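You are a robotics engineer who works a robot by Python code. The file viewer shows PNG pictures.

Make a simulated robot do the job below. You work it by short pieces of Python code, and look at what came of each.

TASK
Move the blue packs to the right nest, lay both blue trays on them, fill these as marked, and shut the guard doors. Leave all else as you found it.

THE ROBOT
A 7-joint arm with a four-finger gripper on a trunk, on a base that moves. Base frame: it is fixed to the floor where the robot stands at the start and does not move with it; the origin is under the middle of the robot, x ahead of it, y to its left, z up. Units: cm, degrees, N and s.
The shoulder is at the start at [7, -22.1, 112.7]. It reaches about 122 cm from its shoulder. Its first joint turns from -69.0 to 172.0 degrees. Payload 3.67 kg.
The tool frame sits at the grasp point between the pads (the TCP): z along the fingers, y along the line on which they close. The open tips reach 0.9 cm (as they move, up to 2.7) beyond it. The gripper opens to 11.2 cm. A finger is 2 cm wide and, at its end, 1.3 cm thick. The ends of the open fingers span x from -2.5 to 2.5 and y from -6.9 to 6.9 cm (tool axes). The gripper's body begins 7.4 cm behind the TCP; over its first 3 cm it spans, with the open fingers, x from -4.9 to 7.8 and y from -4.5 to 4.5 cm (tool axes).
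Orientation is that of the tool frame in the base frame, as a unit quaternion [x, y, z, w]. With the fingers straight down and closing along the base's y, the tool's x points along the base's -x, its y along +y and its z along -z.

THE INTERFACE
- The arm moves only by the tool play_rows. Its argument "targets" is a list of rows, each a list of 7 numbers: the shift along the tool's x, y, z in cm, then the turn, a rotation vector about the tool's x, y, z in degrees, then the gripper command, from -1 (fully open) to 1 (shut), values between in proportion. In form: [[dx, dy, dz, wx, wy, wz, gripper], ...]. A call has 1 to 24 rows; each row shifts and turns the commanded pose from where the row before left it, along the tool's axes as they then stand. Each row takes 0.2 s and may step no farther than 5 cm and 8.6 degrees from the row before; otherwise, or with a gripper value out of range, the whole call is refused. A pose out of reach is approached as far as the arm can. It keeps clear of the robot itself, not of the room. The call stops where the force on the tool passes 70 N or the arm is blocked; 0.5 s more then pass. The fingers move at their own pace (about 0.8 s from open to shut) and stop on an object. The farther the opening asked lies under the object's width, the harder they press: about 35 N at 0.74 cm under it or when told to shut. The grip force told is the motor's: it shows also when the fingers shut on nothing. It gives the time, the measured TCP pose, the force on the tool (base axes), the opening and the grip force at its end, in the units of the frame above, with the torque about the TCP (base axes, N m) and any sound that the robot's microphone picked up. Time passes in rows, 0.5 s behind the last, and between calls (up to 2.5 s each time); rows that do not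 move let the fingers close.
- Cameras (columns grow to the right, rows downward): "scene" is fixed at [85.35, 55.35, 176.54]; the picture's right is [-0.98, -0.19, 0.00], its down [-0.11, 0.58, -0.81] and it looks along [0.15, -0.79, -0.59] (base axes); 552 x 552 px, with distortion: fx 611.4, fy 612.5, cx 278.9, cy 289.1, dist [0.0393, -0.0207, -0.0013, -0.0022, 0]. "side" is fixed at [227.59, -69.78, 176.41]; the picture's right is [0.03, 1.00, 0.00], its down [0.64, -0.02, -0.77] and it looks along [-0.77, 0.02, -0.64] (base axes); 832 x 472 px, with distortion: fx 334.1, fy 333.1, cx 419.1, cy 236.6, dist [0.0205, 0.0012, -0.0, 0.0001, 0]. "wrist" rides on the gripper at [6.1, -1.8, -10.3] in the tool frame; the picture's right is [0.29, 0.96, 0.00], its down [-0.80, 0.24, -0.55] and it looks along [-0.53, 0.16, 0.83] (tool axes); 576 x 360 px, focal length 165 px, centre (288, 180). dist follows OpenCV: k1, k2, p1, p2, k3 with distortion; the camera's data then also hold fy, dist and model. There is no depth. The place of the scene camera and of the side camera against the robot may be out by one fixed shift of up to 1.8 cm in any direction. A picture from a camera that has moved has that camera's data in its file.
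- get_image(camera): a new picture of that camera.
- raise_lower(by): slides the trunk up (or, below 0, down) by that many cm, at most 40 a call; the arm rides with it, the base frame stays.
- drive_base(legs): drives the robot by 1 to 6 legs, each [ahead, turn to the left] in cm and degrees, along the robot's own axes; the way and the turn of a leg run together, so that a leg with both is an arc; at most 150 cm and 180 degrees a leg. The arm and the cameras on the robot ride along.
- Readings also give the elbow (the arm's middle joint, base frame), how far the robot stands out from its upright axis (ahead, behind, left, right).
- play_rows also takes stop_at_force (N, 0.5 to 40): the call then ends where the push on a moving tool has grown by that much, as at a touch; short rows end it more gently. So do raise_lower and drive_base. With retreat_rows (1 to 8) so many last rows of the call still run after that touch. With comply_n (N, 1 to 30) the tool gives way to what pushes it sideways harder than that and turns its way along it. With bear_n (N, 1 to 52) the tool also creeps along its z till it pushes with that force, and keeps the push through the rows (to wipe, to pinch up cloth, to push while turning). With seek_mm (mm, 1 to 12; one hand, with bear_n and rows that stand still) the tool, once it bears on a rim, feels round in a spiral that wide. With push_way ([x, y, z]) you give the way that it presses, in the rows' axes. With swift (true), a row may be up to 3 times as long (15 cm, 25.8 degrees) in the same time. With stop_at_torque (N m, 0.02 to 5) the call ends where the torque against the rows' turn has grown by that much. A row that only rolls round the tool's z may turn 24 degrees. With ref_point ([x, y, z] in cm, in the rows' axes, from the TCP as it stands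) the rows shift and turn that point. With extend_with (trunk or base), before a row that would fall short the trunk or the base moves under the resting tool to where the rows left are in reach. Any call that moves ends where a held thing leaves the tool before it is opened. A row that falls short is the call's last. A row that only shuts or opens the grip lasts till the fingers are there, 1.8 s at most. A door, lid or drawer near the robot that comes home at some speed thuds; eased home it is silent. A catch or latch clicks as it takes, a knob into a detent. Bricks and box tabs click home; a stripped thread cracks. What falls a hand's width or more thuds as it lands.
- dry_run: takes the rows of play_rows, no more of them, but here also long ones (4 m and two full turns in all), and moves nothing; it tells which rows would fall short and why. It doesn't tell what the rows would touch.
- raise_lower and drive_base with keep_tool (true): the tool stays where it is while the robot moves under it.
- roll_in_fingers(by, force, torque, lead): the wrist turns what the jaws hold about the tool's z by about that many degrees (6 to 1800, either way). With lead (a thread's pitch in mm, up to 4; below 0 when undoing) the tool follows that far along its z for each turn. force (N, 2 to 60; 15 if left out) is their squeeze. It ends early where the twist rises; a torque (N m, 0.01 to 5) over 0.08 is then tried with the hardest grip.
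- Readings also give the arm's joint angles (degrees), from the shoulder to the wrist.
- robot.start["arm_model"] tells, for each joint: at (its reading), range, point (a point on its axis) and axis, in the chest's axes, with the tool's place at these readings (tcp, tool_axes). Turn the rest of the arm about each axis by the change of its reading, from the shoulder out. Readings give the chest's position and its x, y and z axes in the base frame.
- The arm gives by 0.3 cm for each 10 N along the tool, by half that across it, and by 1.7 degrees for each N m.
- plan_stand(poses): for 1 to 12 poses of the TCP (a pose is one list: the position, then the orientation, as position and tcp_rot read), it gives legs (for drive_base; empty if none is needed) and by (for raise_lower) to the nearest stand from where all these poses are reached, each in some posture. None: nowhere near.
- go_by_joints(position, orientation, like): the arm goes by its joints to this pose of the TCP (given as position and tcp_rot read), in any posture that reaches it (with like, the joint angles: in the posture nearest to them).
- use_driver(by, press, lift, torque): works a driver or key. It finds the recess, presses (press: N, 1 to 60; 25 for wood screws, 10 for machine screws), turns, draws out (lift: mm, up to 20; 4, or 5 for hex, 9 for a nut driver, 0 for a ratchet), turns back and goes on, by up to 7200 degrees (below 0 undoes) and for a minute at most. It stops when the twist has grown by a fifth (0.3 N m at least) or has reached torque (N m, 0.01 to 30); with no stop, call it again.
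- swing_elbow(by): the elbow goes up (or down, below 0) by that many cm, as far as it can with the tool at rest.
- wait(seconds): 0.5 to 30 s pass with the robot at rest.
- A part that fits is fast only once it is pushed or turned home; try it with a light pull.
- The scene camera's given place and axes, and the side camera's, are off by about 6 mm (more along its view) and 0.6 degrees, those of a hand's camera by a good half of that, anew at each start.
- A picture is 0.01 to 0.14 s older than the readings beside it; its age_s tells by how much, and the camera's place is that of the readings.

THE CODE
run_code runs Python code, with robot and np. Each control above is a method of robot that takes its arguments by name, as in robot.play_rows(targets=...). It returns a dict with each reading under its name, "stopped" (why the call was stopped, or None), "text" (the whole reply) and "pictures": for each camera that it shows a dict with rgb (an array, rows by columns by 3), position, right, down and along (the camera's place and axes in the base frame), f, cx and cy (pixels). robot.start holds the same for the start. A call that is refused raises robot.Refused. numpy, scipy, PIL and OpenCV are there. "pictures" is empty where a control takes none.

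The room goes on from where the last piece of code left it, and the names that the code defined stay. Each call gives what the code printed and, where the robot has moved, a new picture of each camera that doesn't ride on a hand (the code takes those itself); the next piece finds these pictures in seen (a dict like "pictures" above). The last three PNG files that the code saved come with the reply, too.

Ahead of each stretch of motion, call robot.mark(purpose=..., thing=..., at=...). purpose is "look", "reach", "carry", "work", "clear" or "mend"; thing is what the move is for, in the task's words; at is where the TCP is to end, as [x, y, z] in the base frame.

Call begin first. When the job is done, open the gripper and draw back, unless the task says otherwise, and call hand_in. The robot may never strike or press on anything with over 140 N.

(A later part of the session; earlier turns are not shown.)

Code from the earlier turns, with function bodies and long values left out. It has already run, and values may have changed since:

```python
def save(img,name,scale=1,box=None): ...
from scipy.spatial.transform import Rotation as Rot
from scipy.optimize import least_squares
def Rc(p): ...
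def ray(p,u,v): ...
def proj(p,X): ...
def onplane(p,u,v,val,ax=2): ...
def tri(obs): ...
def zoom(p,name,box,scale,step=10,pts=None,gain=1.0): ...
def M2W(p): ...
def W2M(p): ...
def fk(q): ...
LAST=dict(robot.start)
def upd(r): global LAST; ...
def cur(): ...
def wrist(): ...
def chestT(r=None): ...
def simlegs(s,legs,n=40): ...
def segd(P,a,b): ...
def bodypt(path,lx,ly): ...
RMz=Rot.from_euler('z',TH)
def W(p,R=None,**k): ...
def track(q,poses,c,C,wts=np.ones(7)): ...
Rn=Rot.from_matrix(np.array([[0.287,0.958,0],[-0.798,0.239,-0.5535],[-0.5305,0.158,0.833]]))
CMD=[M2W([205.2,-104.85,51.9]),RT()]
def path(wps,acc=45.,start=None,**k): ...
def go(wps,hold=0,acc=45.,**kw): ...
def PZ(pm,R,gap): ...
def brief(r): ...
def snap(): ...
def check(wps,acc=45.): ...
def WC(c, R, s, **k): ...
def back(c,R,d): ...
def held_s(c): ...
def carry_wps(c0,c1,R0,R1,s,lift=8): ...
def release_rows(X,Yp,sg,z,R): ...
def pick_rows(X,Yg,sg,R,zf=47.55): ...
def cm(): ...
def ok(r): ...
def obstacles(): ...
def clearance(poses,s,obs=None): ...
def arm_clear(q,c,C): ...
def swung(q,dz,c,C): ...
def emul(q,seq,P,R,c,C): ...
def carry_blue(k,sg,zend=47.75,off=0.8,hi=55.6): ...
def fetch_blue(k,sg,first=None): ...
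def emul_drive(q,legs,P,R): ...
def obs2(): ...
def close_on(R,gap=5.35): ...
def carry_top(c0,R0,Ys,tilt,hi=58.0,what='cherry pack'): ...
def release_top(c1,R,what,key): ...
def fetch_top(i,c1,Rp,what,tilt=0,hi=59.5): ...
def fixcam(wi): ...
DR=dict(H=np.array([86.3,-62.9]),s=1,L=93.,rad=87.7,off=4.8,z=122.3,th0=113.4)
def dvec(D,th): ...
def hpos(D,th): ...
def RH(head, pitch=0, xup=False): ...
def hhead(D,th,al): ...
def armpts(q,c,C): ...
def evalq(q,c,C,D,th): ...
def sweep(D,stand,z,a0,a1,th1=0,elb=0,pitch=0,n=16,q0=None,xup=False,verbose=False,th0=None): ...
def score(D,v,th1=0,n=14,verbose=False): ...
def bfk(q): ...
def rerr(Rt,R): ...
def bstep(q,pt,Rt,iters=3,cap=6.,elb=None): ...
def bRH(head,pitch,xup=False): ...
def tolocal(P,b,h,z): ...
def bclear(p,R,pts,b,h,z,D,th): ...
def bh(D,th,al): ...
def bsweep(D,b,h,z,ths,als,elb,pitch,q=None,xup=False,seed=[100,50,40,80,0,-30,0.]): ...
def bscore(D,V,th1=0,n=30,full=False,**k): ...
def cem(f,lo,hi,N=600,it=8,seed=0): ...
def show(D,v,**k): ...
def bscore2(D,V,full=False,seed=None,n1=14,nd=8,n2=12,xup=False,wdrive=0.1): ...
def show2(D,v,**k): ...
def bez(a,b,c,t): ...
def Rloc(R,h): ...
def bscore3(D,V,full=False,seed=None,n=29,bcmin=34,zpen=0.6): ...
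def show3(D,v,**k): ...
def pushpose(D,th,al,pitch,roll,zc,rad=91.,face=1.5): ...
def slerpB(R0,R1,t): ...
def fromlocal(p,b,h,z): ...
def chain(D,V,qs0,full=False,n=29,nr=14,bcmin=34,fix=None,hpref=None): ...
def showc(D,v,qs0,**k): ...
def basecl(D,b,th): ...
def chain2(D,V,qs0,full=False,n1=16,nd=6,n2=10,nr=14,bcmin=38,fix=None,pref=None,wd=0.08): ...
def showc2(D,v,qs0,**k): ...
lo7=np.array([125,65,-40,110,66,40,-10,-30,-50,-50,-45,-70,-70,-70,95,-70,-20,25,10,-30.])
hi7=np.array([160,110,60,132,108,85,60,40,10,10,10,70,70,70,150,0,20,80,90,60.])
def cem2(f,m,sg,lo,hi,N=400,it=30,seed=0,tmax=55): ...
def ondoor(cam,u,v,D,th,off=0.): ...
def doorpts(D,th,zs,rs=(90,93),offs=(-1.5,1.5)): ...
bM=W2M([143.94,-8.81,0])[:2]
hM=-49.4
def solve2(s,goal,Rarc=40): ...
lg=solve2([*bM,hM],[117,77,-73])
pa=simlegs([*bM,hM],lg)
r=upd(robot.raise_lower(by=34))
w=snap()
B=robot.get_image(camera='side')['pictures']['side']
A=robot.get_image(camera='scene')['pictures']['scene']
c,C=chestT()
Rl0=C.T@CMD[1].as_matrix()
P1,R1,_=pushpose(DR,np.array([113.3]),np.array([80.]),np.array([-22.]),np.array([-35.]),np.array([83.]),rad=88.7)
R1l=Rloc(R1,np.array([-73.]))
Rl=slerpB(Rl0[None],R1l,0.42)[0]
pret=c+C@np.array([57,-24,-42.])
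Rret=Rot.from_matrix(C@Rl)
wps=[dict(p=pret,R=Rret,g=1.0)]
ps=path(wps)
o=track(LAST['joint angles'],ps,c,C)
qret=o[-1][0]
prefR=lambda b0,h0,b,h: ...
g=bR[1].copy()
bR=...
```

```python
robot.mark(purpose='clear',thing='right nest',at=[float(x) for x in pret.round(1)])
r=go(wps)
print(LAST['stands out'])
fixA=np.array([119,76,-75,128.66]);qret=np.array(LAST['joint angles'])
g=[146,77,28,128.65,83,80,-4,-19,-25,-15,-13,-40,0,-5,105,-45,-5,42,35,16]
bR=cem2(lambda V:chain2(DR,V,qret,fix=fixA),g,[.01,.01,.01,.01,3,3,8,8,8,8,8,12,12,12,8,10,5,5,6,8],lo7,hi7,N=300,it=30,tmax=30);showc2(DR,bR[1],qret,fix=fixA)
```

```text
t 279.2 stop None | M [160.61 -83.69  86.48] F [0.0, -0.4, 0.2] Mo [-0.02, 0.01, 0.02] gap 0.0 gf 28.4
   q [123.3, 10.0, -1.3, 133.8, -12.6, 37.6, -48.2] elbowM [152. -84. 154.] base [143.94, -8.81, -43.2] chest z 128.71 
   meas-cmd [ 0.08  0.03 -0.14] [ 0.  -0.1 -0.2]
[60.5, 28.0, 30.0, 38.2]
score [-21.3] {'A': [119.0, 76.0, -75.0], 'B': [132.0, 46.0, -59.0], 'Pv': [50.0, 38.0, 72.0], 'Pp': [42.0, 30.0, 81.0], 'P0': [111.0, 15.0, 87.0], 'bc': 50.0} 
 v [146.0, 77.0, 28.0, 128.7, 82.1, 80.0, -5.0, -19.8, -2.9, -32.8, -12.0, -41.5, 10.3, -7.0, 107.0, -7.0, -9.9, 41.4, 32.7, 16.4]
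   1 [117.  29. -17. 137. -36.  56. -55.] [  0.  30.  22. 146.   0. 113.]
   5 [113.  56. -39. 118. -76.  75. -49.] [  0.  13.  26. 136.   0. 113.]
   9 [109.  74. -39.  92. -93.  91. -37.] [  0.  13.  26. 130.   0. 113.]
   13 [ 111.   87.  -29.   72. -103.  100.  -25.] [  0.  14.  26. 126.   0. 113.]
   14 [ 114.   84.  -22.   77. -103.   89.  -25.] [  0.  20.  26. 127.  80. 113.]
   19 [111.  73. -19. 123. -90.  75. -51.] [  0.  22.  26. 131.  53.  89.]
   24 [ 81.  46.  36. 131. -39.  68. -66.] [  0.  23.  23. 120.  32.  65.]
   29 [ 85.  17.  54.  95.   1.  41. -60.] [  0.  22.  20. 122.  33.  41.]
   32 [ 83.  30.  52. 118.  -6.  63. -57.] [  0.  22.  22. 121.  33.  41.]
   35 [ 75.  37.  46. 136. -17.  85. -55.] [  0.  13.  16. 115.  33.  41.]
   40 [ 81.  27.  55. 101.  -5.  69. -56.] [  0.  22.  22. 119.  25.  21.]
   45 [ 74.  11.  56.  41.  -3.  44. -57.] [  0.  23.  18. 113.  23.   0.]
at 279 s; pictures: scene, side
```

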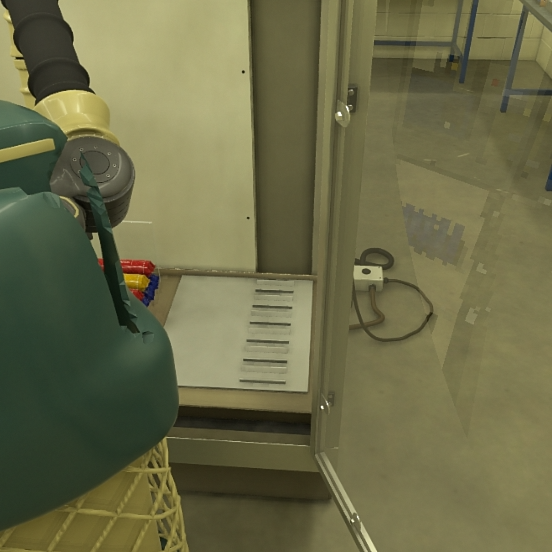

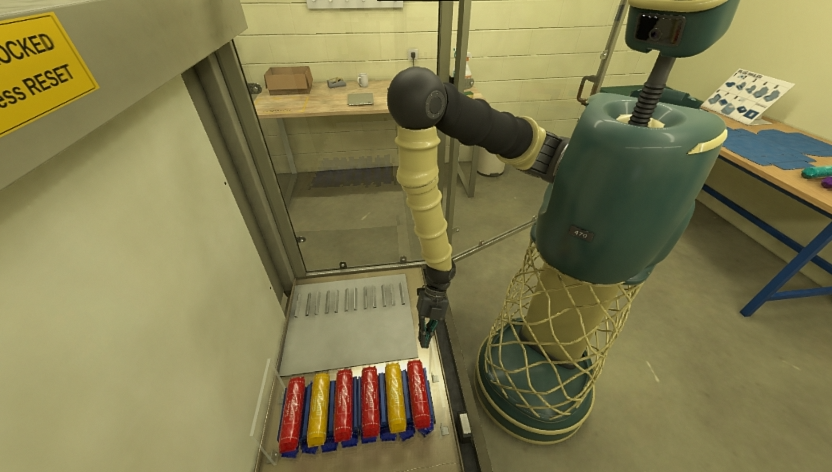

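```python
def baseM():
    x,y,h=LAST['robot x, y, heading'];p=W2M([x,y,0]);return np.array([p[0],p[1],h-6.2])
s0=baseM();goal=[119,76,-77]
lg=solve2(s0,goal,Rarc=45);print(np.round(lg,1));pa=simlegs(s0,lg)
for lx,ly in ((60,-24),(52,-38)):
    hp=bodypt(pa,lx,ly);print(lx,ly,segd(hp,DR['H'],DR['H']+93*dvec(DR,113.3)[0]).min().round(1),segd(hp,(92,-63),(92,-140)).min().round(1))
hp=bodypt(pa,57,-24)[-1]
robot.mark(purpose='reach',thing='right guard door',at=[float(x) for x in M2W([hp[0],hp[1],86.5]).round(1)])
r=upd(robot.drive_base(legs=[[float(a),float(b)] for a,b in lg]));brief(r);CMD[0],CMD[1]=cur();print(baseM().round(1))
w=snap();save(w['rgb'],'a.png',2.4)
```

```text
[[-27.3 -34.8]
 [-76.7   7.2]]
60 -24 27.5 21.8
52 -38 14.7 10.4
t 284.8 stop None | M [107.79  14.25  86.72] F [0.6, 0.1, -0.1] Mo [-0.01, -0.02, -0.01] gap 0.0 gf 28.1
   q [123.4, 10.1, -1.3, 133.8, -12.7, 37.5, -48.2] elbowM [ 99.  18. 154.] base [110.96, 87.82, -71.9] chest z 128.63 
[119.8  75.3 -78.1]
at 285 s; pictures: scene, side, a.png
```

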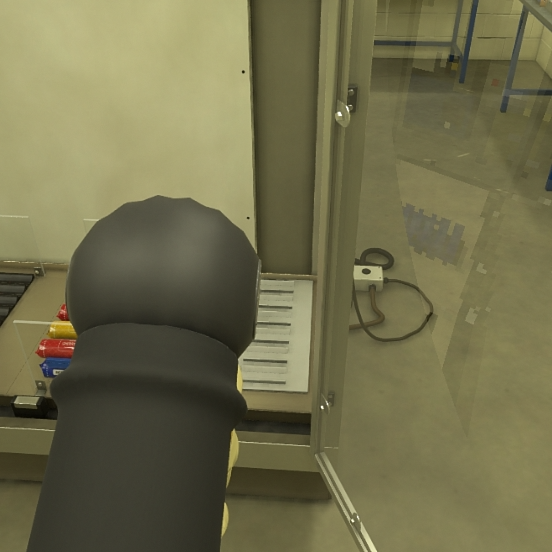

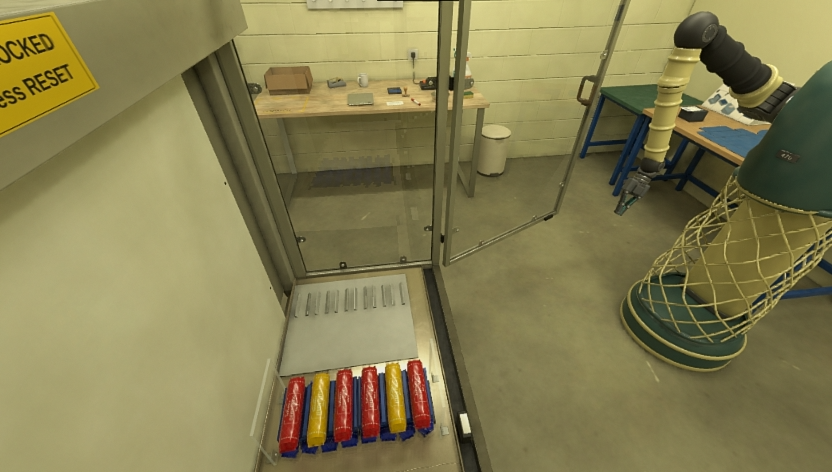

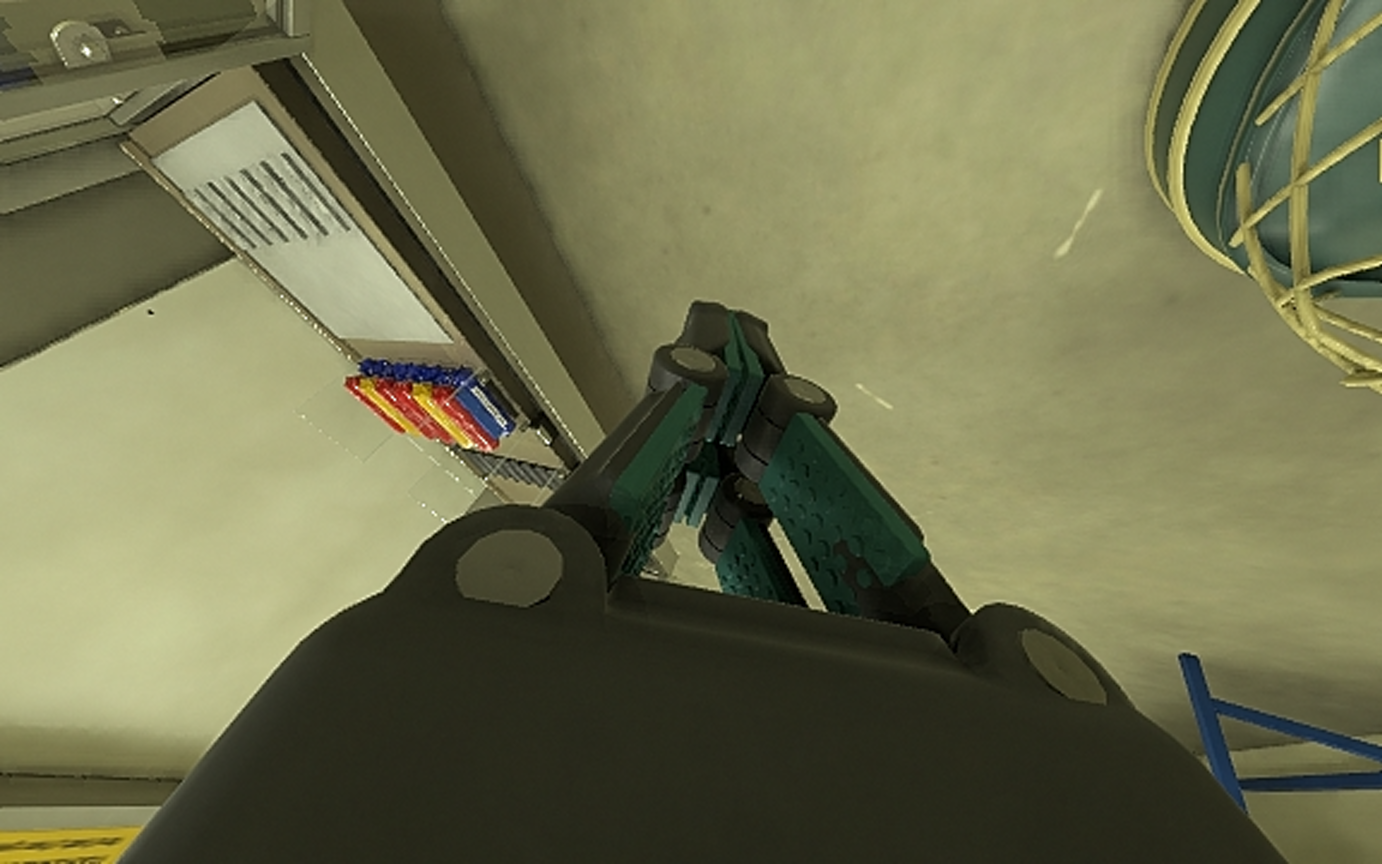

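```python
fixA=np.r_[baseM(),LAST['chest position'][2]];qA=np.array(LAST['joint angles'])
lo8=lo7.copy();hi8=hi7.copy();hi8[8]=-15;lo8[11]=-30;lo8[9]=-25;hi8[15]=-15;lo8[14]=110;lo8[16]=-3;lo8[4]=83
g=[146,77,28,128.65,83,80,-4,-19,-22,-20,-13,-25,0,-5,112,-25,0,41,33,16]
bR=cem2(lambda V:chain2(DR,V,qA,fix=fixA),g,[.01,.01,.01,.01,2,3,6,6,6,6,6,8,12,12,5,8,3,5,6,8],lo8,hi8,N=300,it=30,tmax=30);showc2(DR,bR[1],qA,fix=fixA)
```

```text
score [-24.] {'A': [120.0, 75.0, -78.0], 'B': [132.0, 54.0, -42.0], 'Pv': [57.0, 44.0, 80.0], 'Pp': [42.0, 30.0, 82.0], 'P0': [108.0, 14.0, 87.0], 'bc': 48.0} 
 v [146.0, 77.0, 28.0, 128.6, 83.0, 79.8, -5.0, -19.7, -19.8, -18.9, -13.1, -30.0, 5.8, -7.1, 110.0, -16.0, -2.9, 50.1, 24.4, 35.8]
   1 [121.  28. -16. 140. -33.  52. -54.] [  0.  30.  22. 149.   0. 113.]
   5 [124.  52. -45. 127. -76.  65. -47.] [  0.  15.  25. 143.   0. 113.]
   9 [123.  64. -54. 104. -94.  81. -31.] [  0.  15.  26. 138.   0. 113.]
   13 [ 123.   75.  -49.   81. -101.   90.  -16.] [  0.  15.  26. 133.   0. 113.]
   14 [ 124.   71.  -39.   84. -100.   79.  -14.] [  0.  16.  26. 135.  80. 113.]
   19 [125.  69. -32. 121. -93.  67. -38.] [  0.  21.  26. 136.  54.  92.]
   24 [ 86.  54.  24. 132. -59.  62. -59.] [  0.  23.  25. 123.  30.  71.]
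   29 [ 84.  26.  47. 110. -35.  49. -47.] [  0.  24.  22. 121.  20.  50.]
   32 [ 80.  45.  39. 128. -40.  70. -52.] [  0.  24.  24. 119.  20.  50.]
   35 [ 69.  62.  29. 140. -57.  90. -52.] [  0.  13.  16. 116.  20.  50.]
   40 [ 83.  49.  48. 109. -19.  73. -50.] [  0.  22.  25. 122.  20.  25.]
   45 [ 76.  29.  52.  40.  -1.  39. -52.] [  0.  23.  22. 115.  24.   0.]
at 285 s; pictures: none, as the robot has not moved
```

```python
def Rw(Rm): return RMz*Rot.from_matrix(Rm)
def ppose(D,prof,th,rad=None,dn=0.,du=0.):
    """prof: dict th(descending), al, pi, ro, zc"""
    f=lambda k: np.array([np.interp(-th,-np.array(prof['th'],float),prof[k])])
    if rad is None: rad=D['L']-f('ins')[0]
    P,R,nt=pushpose(D,np.array([float(th)]),f('al'),f('pi'),f('ro'),f('zc'),rad=rad);u,n=dvec(D,th)
    return P[0]+np.r_[n*dn+u*du,0],Rw(R[0])
profR=dict(th=[113.3,80,46,0],al=[80,38,-5,-18],pi=[-20,-19,-18,-13],ro=[-30,-12,5,-5],zc=[83]*4,ins=[4.5,2.3,2.3,2.3])
def bezw(P0,Pv,P1,R0,R1,n=16,v=24,**k):
    d=(R0.inv()*R1).as_rotvec();return [W(P0*(1-s)**2+2*s*(1-s)*np.array(Pv)+s*s*P1,R0*Rot.from_rotvec(d*s),v=v,**k) for s in np.linspace(0,1,n+1)[1:]]
Pp,Rp=ppose(DR,profR,113.3,dn=2.0,du=13)
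wps=bezw(cm(),[62,46,84],Pp,CMD[1],Rp)
def report(wps,D,ths=None,acc=45.,step=3):
    ps=path(wps,acc);c,C=chestT();o=track(LAST['joint angles'],ps,c,C)
    for i in list(range(0,len(o),step))+[len(o)-1]:
        P=W2M(ps[i][0]);th=D['th0'] if ths is None else ths
        print(i,P.round(0),o[i][0].round(0),round(o[i][1],1),np.round(evalq(o[i][0],c,C,D,th),0),round(float(segd(P[None,:2],D['H'],D['H']+D['L']*dvec(D,th)[0])[0]),1))
report(wps,DR)
if check(wps):
    robot.mark(purpose='reach',thing='right guard door',at=[float(x) for x in M2W(Pp).round(1)])
    r=go(wps)
    w=snap();u,n=dvec(DR,113.3)
    zoom(w,'a.png',(0,0,576,360),2.4,step=40,pts=proj(w,doorpts(DR,113.3,[45,60,70,80,90],rs=(90.2,93.2),offs=(0,-3))))
```

```text
0 [107.  15.  87.] [123.  12.  -2. 135. -14.  39. -49.] 0.0 [43. 25.  9.] 49.6
3 [97. 22. 86.] [122.  25. -14. 141. -30.  51. -54.] 0.0 [32. 29.  3.] 42.8
6 [84. 28. 85.] [123.  40. -32. 139. -54.  59. -55.] 0.0 [21. 32.  5.] 34.2
9 [71. 33. 84.] [124.  51. -48. 129. -77.  69. -47.] 0.0 [16. 33. 15.] 24.2
12 [57. 36. 84.] [123.  60. -55. 111. -91.  81. -35.] 0.0 [14. 34. 33.] 15.2
15 [44. 33. 83.] [122.  71. -52.  87. -99.  90. -20.] 0.0 [18. 35. 25.] 11.4
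17 [41. 31. 82.] [ 122.   75.  -49.   79. -101.   90.  -15.] 0.0 [21. 35. 25.] 12.0
model: n 18 q [ 122.   75.  -49.   79. -101.   90.  -15.] err 0.0 elbow [ 52.  43. 132.] min z 132 | dry: every row is in reach
t 288.9 stop None | M [39.35 30.71 82.28] F [0.0, 0.3, 0.2] Mo [0.01, 0.03, -0.1] gap 0.0 gf 28.2
   q [121.9, 68.9, -54.1, 87.4, -95.4, 93.7, -20.9] elbowM [ 54.  39. 136.] base [110.95, 87.82, -72.0] chest z 129.12 
   meas-cmd [-1.25 -0.05 -0.17] [ 0.1  0.4 -0.6]
at 289 s; pictures: scene, side, a.png
```

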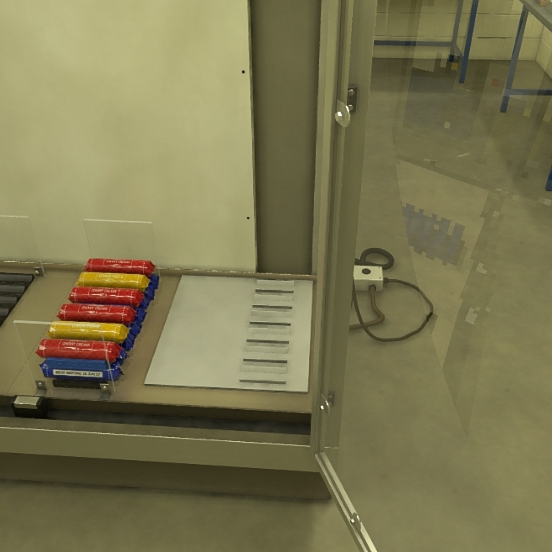

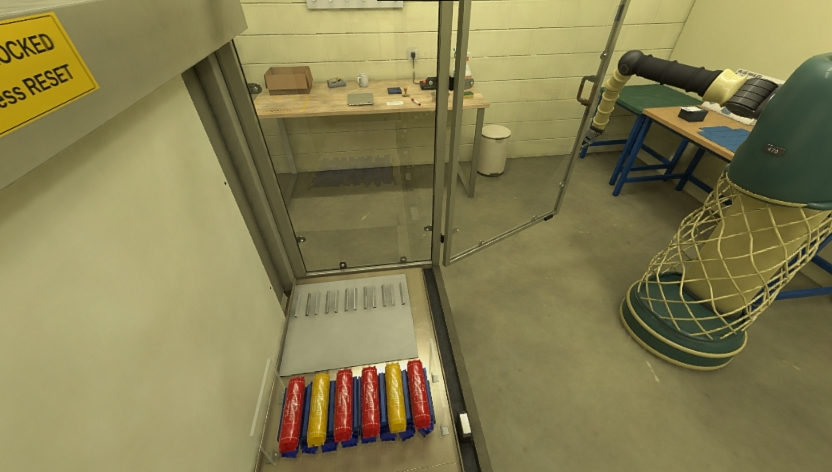

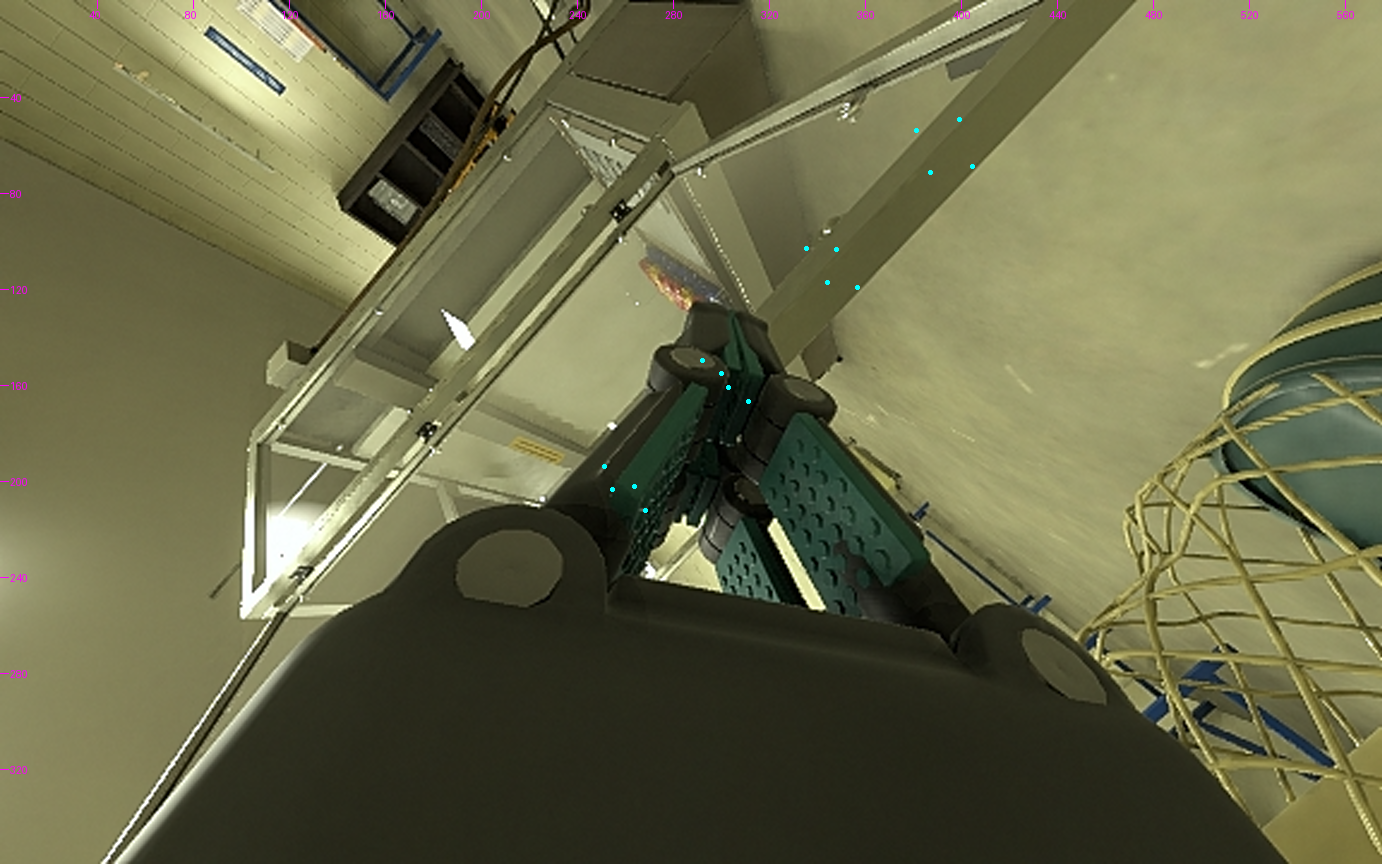

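```python
wR0=w;B=seen['side'];A=seen['scene']
zoom(w,'a.png',(235,45,305,110),14,step=10,gain=1.3)
zoom(B,'b.png',(415,205,485,285),12,step=10,gain=1.3)
zoom(A,'c.png',(300,375,370,490),9,step=10,gain=1.3)
```

```text
at 289 s; pictures: a.png, b.png, c.png
```

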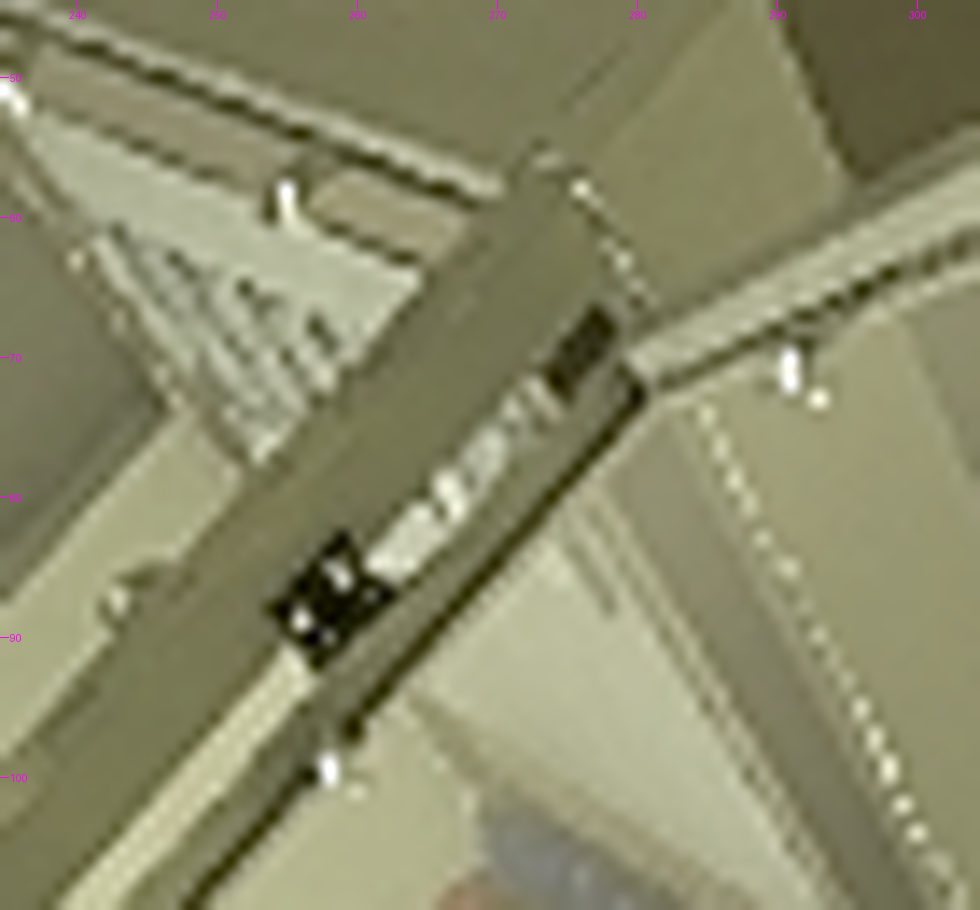

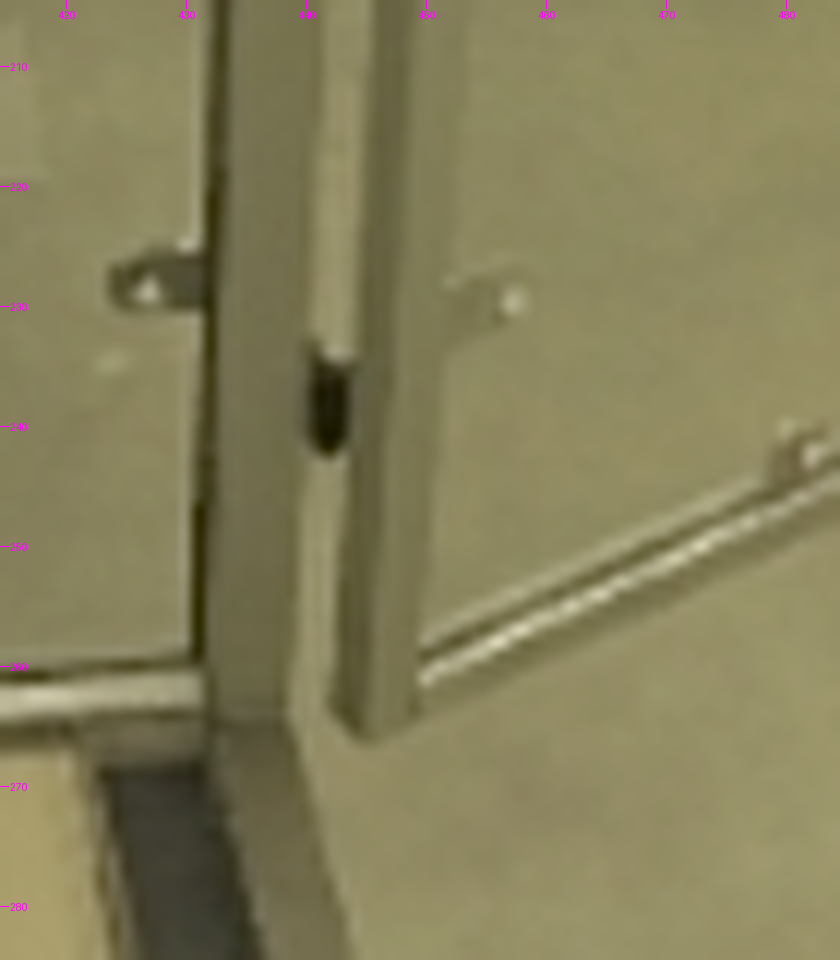

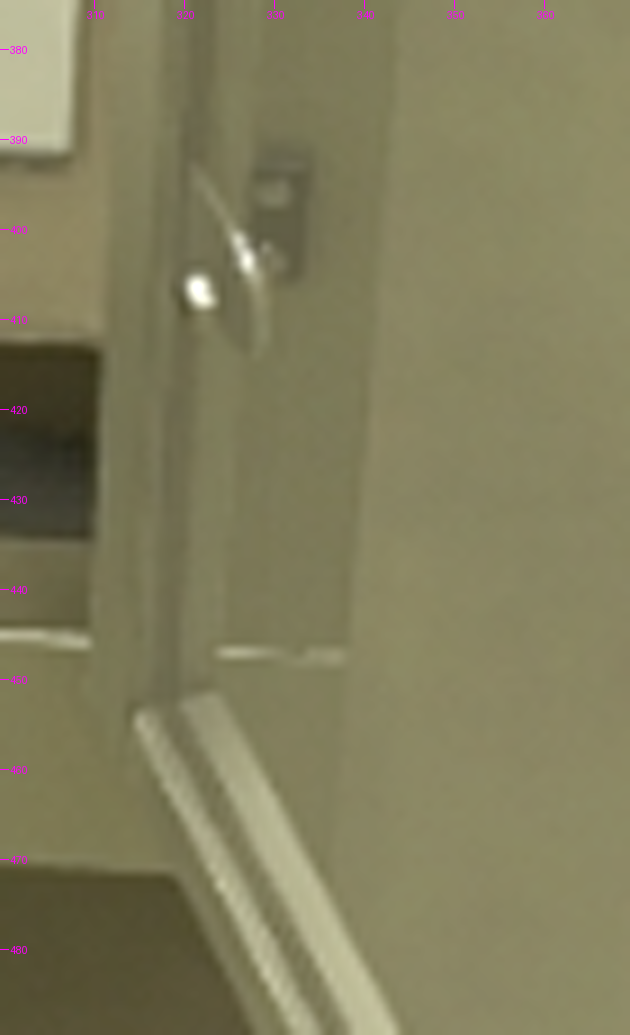

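```python
X,e=tri([(w,259.3,88.6),(B,441.8,238.3)]);print('knuckle',W2M(X).round(1),e)
X,e=tri([(A,325,399),(B,441.8,238.3)]);print('knuckle fixed',W2M(X).round(1),e)
X,e=tri([(A,315,454),(B,449.5,261)]);print('rail top inner corner',W2M(X).round(1),e)
for z in (44,45,46):
    print(z,'sill front',W2M(onplane(B,438.5,264.5,z)).round(1),W2M(onplane(B,444,284,z)).round(1),'sill back',W2M(onplane(B,431.5,265,z)).round(1),'door corner',W2M(onplane(B,445.5,266.3,z)).round(1),W2M(onplane(B,442.3,263.5,z)).round(1), 'scene sill',W2M(onplane(A,305,445.5,z)).round(1),W2M(onplane(A,337.5,447.5,z)).round(1))
```

```text
knuckle [ 87.2 -62.9  61.2] [0.96, 0.96]
knuckle fixed [ 87.9 -63.6  62.8] [0.05, 0.05]
rail top inner corner [ 89.7 -58.9  47.2] [0.11, 0.11]
44 sill front [ 88.2 -64.8  44. ] [103.  -64.6  44. ] sill back [ 88.1 -68.7  44. ] door corner [ 90.2 -61.2  44. ] [ 87.7 -62.5  44. ] scene sill [ 92.5 -64.1  44. ] [ 83.7 -64.1  44. ]
45 sill front [ 89.2 -65.   45. ] [103.8 -64.8  45. ] sill back [ 89.1 -68.9  45. ] door corner [ 91.1 -61.4  45. ] [ 88.7 -62.7  45. ] scene sill [ 92.5 -63.2  45. ] [ 83.8 -63.3  45. ]
46 sill front [ 90.2 -65.2  46. ] [104.7 -65.   46. ] sill back [ 90.1 -69.1  46. ] door corner [ 92.1 -61.7  46. ] [ 89.7 -63.   46. ] scene sill [ 92.5 -62.4  46. ] [ 83.8 -62.4  46. ]
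at 289 s; pictures: none, as the robot has not moved
```

```python
DR.update(H=np.array([87.4,-62.9]),L=93.65,th0=114.55);pushpose.__defaults__=(91.,-1.0)
profR['th'][0]=114.55
CMD[0],CMD[1]=cur()
def arcw(D,prof,t0,t1,v,step=2.):
    n=max(1,int(np.ceil(abs(t0-t1)/step)));out=[]
    for i,t in enumerate(np.linspace(t0,t1,n+1)[1:]):
        P,R=ppose(D,prof,t);out.append(W(P,R,v=v(t) if callable(v) else v))
    return out
P1,R1=ppose(DR,profR,114.55,dn=2.6);P2,R2=ppose(DR,profR,114.55)
wps=[W(P1,R1,v=18,b=2.2),W(P2,R2,v=6)]+arcw(DR,profR,114.55,88,lambda t:np.interp(-t,[-114,-110,-104],[7,13,18]))
ps=path(wps,acc=28);print(len(ps));report(wps,DR,ths=88,acc=28)
if check(wps,acc=28) and len(ps)<=24:
    robot.mark(purpose='work',thing='right guard door',at=[float(x) for x in ps[-1][0].round(1)])
    r=go(wps,acc=28);print(r['text'])
    w=snap()
    zoom(w,'a.png',(0,0,576,360),2.4,step=40,pts=proj(w,doorpts(DR,88,[45,60,70,80,90],rs=(90.65,93.65),offs=(-1,-4))))
```

```text
22
0 [40. 30. 82.] [122.  69. -53.  87. -95.  93. -21.] 0.0 [27. 35. 22.] 50.8
3 [44. 22. 82.] [122.  65. -47.  89. -95.  87. -19.] 0.0 [25. 35. 28.] 46.7
6 [48. 20. 82.] [123.  63. -44.  93. -94.  84. -21.] 0.0 [25. 34. 31.] 42.7
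9 [53. 22. 82.] [124.  62. -45. 100. -93.  83. -26.] 0.0 [24. 34. 32.] 37.6
12 [61. 25. 82.] [124.  61. -43. 111. -92.  81. -33.] 0.0 [24. 34. 33.] 29.3
15 [72. 28. 82.] [123.  62. -38. 121. -89.  77. -41.] 0.0 [24. 34. 23.] 19.0
18 [82. 29. 82.] [119.  66. -26. 130. -84.  69. -51.] 0.0 [25. 35. 14.] 8.3
21 [88. 29. 82.] [113.  70. -15. 133. -80.  63. -57.] 0.0 [21. 32. 11.] 2.4
21 [88. 29. 82.] [113.  70. -15. 133. -80.  63. -57.] 0.0 [21. 32. 11.] 2.4
model: n 22 q [113.  70. -15. 133. -80.  63. -57.] err 0.0 elbow [ 49.  36. 129.] min z 129 | dry: every row is in reach
t 294.3 stop None | M [89.81 29.57 82.51] F [-0.3, -0.1, 0.1] Mo [0.01, 0.0, -0.01] gap 0.0 gf 28.3
   q [118.0, 75.0, -18.3, 129.9, -86.6, 59.0, -51.5] elbowM [ 53.  41. 131.] base [110.97, 87.83, -71.9] chest z 128.78 
   meas-cmd [1.58 0.57 0.45] [-0.5 -0.2  0.3]
clock: 294.3
position: [86.09, 39.1, 82.51]
tcp_rot: [0.189, 0.791, -0.29, 0.505]
wrist_force: [-0.3, -0.1, 0.1]
moment: [0.01, 0.0, -0.01]
finger_gap: 0.0
finger_force: 28.3
joint angles: [118.0, 75.0, -18.3, 129.9, -86.6, 59.0, -51.5]
elbow: [47.95, 46.53, 131.48]
joints allow a turn about the tool's z of: [220.0, -120.0]
trunk travel left (down, up): [-73.5, 10.5]
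robot x, y, heading: [110.97, 87.83, -71.9]
stands out: [41.5, 28.0, 30.0, 81.9]
chest position: [110.99, 87.53, 128.78]
chest axes: [[0.3083, -0.9513, 0.0], [0.9513, 0.3083, -0.0003], [0.0003, 0.0001, 1.0]]
at 294 s; pictures: scene, side, a.png
```

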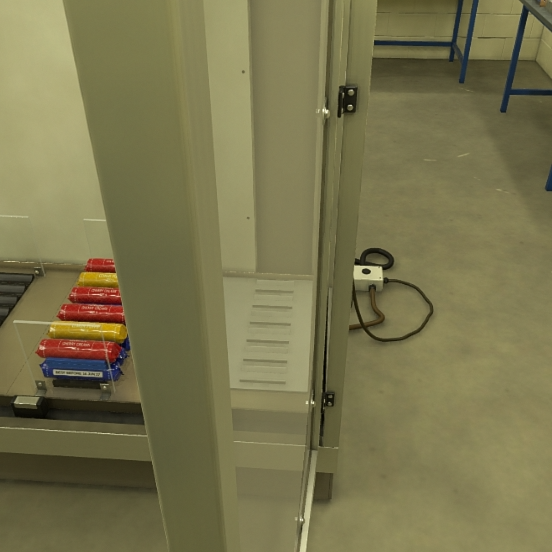

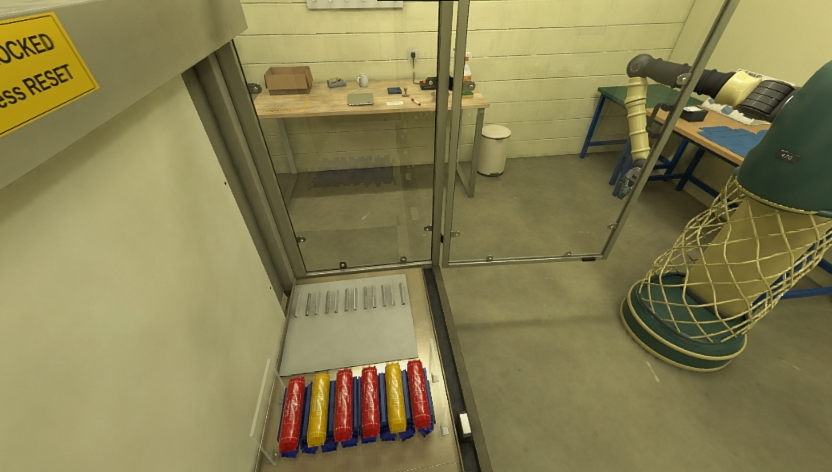

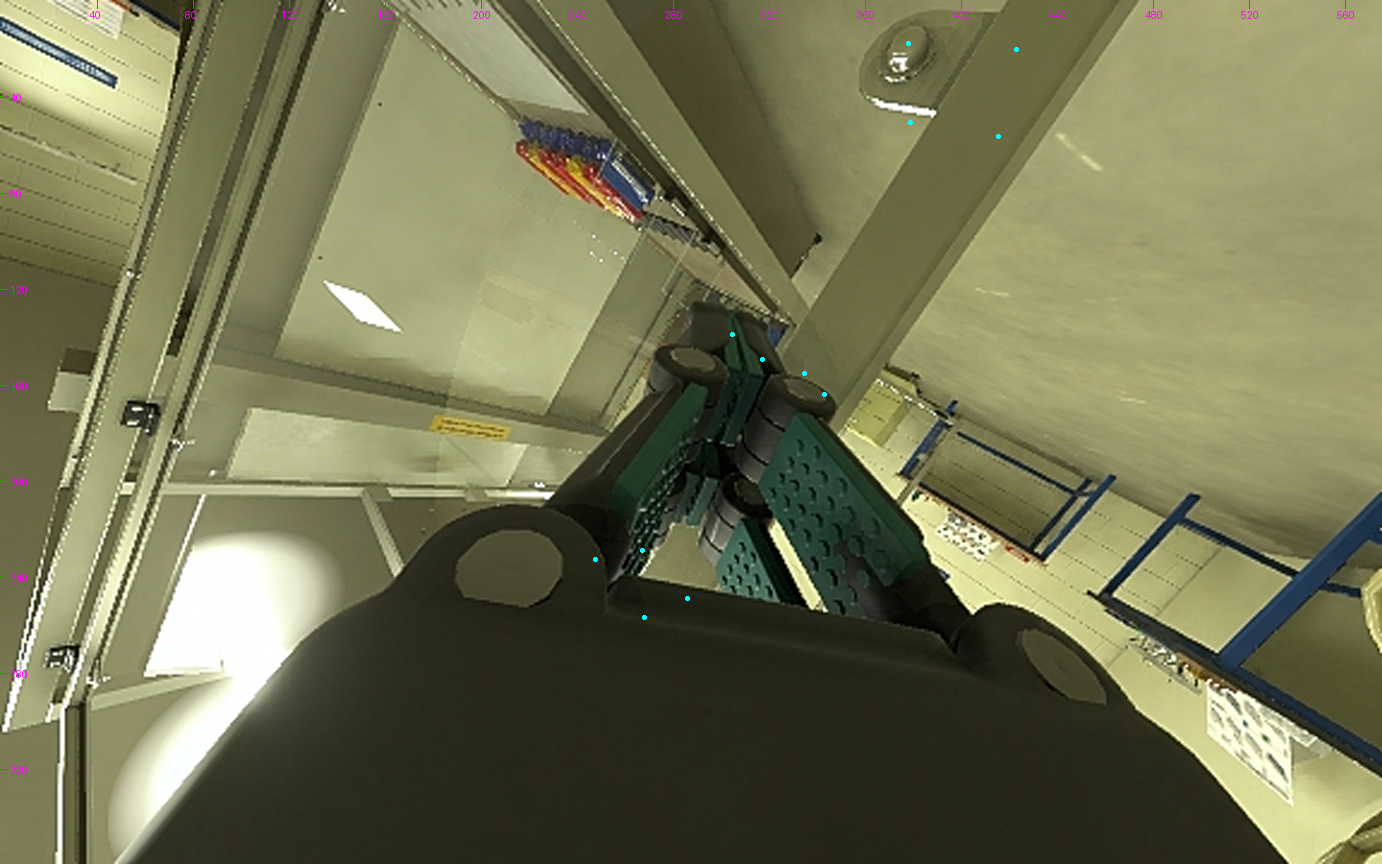

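```python
def posenow():
    wi=wrist();Rw_=Rc(wi).T@Rn.as_matrix();return np.array(wi['position'])-Rw_@np.array([6.1,-1.85,-10.3]),Rot.from_matrix(Rw_),wi
Pn,Rnow,wi=posenow();print('now',W2M(Pn).round(2),'cmd',cm().round(2),np.degrees((Rnow*CMD[1].inv()).as_rotvec()).round(2))
B=robot.get_image(camera='side')['pictures']['side'];w=fixcam(wi)
zoom(B,'b.png',(570,225,640,275),14,step=10,gain=1.2)
def fitdoor(cam,D,px,edge):
    """px: pixels on a vertical stile edge, edge=(radial,offset) -> door angle(s)"""
    out=[]
    for u,v in px:
        o,r=ray(cam,u,v);o=W2M(o)[:2];r=W2M(r)[:2];r/=np.linalg.norm(r);R_=np.hypot(*edge);d=o-D['H'];b=d@r;disc=b*b-(d@d-R_*R_)
        ts=[t for t in(-b-np.sqrt(max(disc,0)),-b+np.sqrt(max(disc,0))) if t>0]
        out.append([round(np.degrees(np.arctan2((d+r*t)[1],D['s']*(d+r*t)[0])-np.arctan2(edge[1],edge[0])),2) for t in ts])
    return out
for th in (85,86): print(th,proj(B,doorpts(DR,th,[45],rs=(93.65,),offs=(-4,-1))).round(1))
zoom(w,'a.png',(280,0,500,200),5,step=20,pts=proj(w,doorpts(DR,85.5,[66,70,74,78],rs=(90.65,93.65),offs=(-1,-4))),gain=1.2)
```

```text
now [89.72 29.36 82.65] cmd [88.23 29.01 82.06] [-0.53 -0.08  0.46]
85 [[609.4 261. ]
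 [606.8 257.3]]
86 [[608.  259. ]
 [605.4 255.3]]
at 294 s; pictures: b.png, a.png
```

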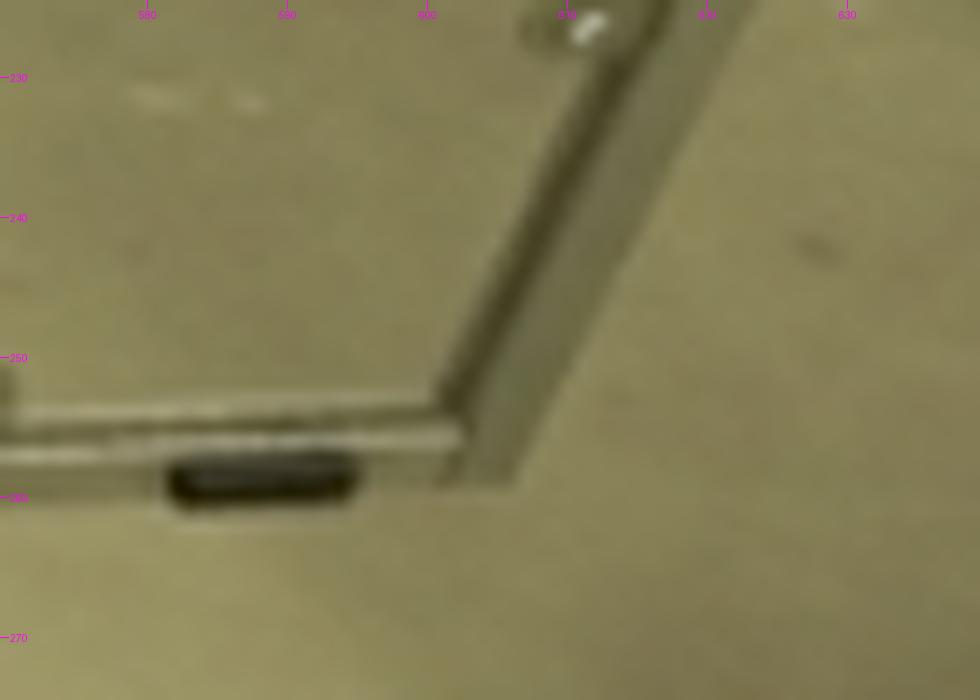

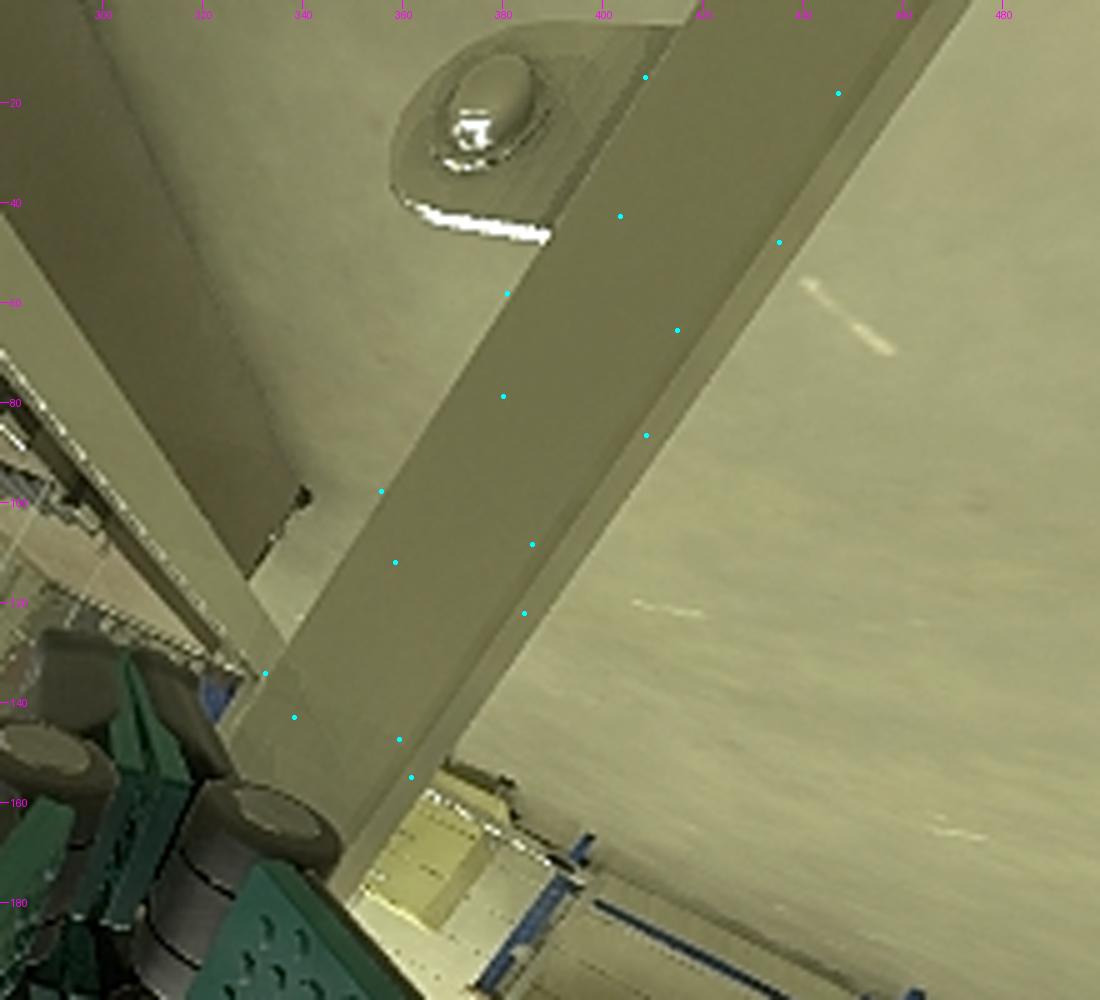

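```python
CMD[0],CMD[1]=Pn,Rnow
profR=dict(th=[114.55,80,46,0],al=[80,38,-5,-18],pi=[-20,-19,-18,-13],ro=[-30,-12,5,-5],zc=[83]*4,ins=[4.5,2.0,2.0,2.0])
wps=arcw(DR,profR,86.5,44,lambda t:np.interp(-t,[-85,-81,-77],[7,15,21]))
ps=path(wps,acc=26);print(len(ps));report(wps,DR,ths=44,acc=26)
if check(wps,acc=26) and len(ps)<=24:
    robot.mark(purpose='work',thing='right guard door',at=[float(x) for x in ps[-1][0].round(1)])
    r=go(wps,acc=26)
    Pn,Rnow,wi=posenow();w=fixcam(wi);print('now',W2M(Pn).round(2),'cmd',cm().round(2))
    zoom(w,'a.png',(0,0,576,360),2.4,step=40,pts=proj(w,doorpts(DR,42.5,[45,60,70,80,90],rs=(90.65,93.65),offs=(-1,))))
```

```text
22
0 [91. 29. 83.] [117.  76. -16. 130. -86.  57. -52.] 0.0 [83. 34. 14.] 64.1
3 [96. 29. 82.] [ 98.  81.   7. 132. -81.  51. -58.] 0.0 [81. 31. 12.] 60.4
6 [105.  28.  82.] [ 85.  65.  20. 134. -67.  62. -63.] 0.0 [74. 25. 10.] 53.2
9 [116.  24.  82.] [ 80.  50.  32. 133. -53.  67. -65.] 0.0 [64. 22. 11.] 42.6
12 [128.  19.  82.] [ 79.  39.  41. 127. -41.  66. -63.] 0.0 [52. 24. 17.] 31.2
15 [138.  13.  82.] [ 80.  29.  48. 117. -32.  60. -59.] 0.0 [40. 30. 27.] 19.3
18 [148.   6.  82.] [ 80.  21.  53. 103. -28.  51. -54.] 0.0 [28. 29. 41.] 7.5
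21 [152.   2.  82.] [ 79.  17.  55.  97. -25.  48. -53.] 0.0 [23. 28. 40.] 2.2
21 [152.   2.  82.] [ 79.  17.  55.  97. -25.  48. -53.] 0.0 [23. 28. 40.] 2.2
model: n 22 q [ 79.  17.  55.  97. -25.  48. -53.] err 0.0 elbow [ 97.  13. 117.] min z 117 | dry: every row is in reach
t 299.7 stop None | M [151.83   2.7   81.76] F [0.5, -0.5, -0.5] Mo [0.0, -0.01, 0.02] gap 0.0 gf 28.4
   q [80.1, 16.8, 54.3, 97.0, -25.6, 48.0, -51.8] elbowM [ 97.  13. 118.] base [110.97, 87.83, -71.9] chest z 128.61 
   meas-cmd [-0.11  0.23 -0.08] [ 0.5 -0.3  0.3]
now [151.84   2.67  81.74] cmd [151.94   2.47  81.84]
at 300 s; pictures: scene, side, a.png
```

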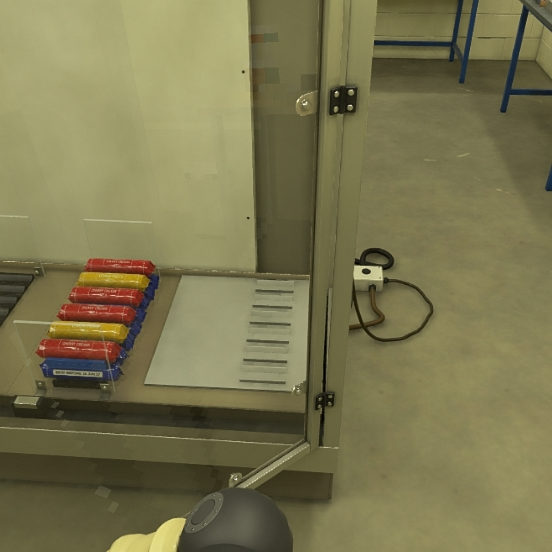

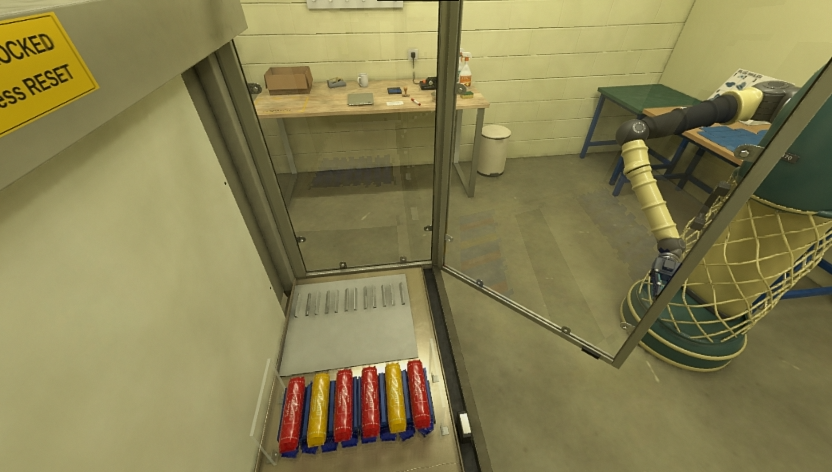

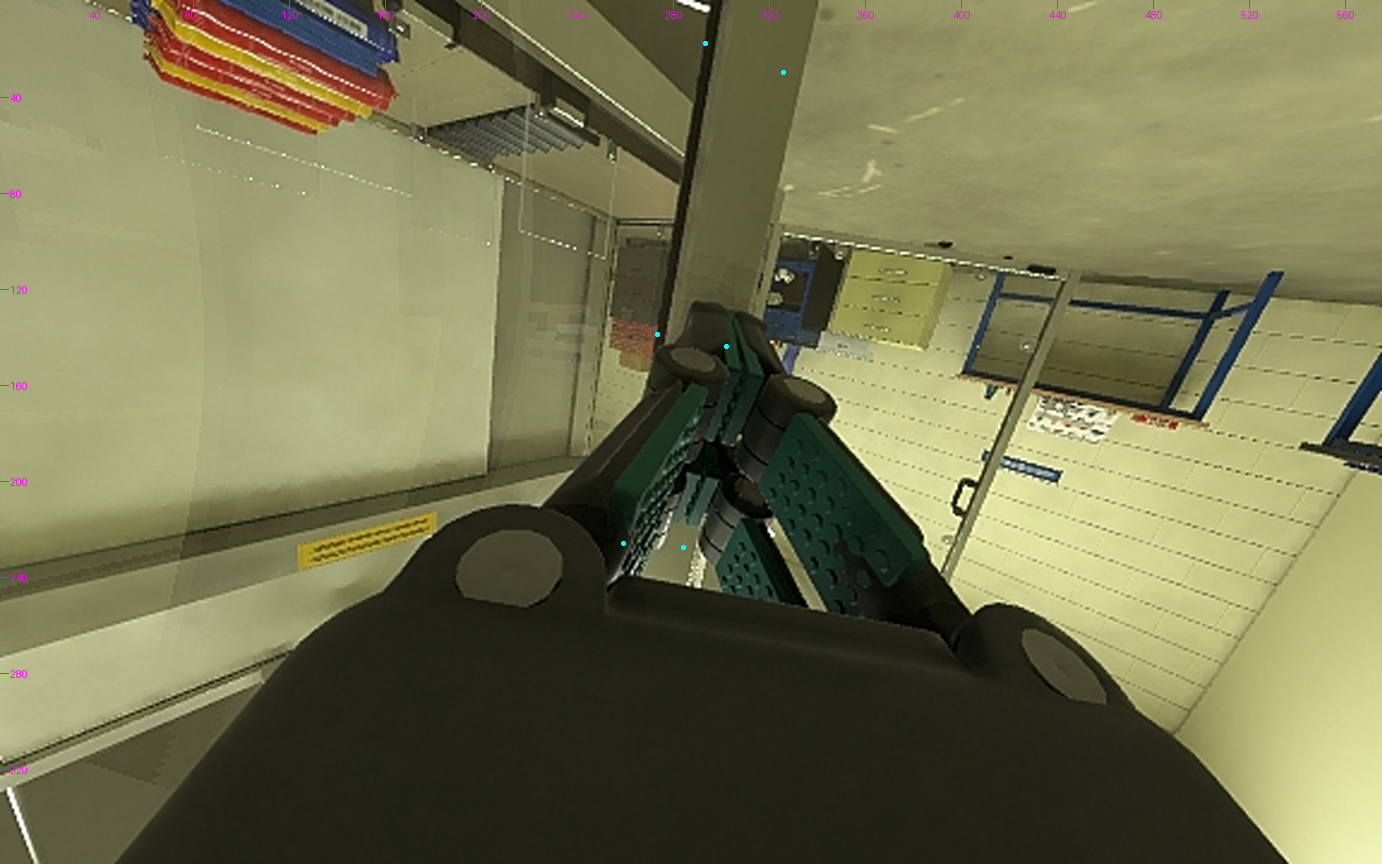

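```python
wR2=w;B=seen['side']
zoom(w,'a.png',(315,85,465,250),7,step=10,gain=1.0)
zoom(B,'b.png',(570,315,650,385),12,step=10,gain=1.2)
```

```text
at 300 s; pictures: a.png, b.png
```

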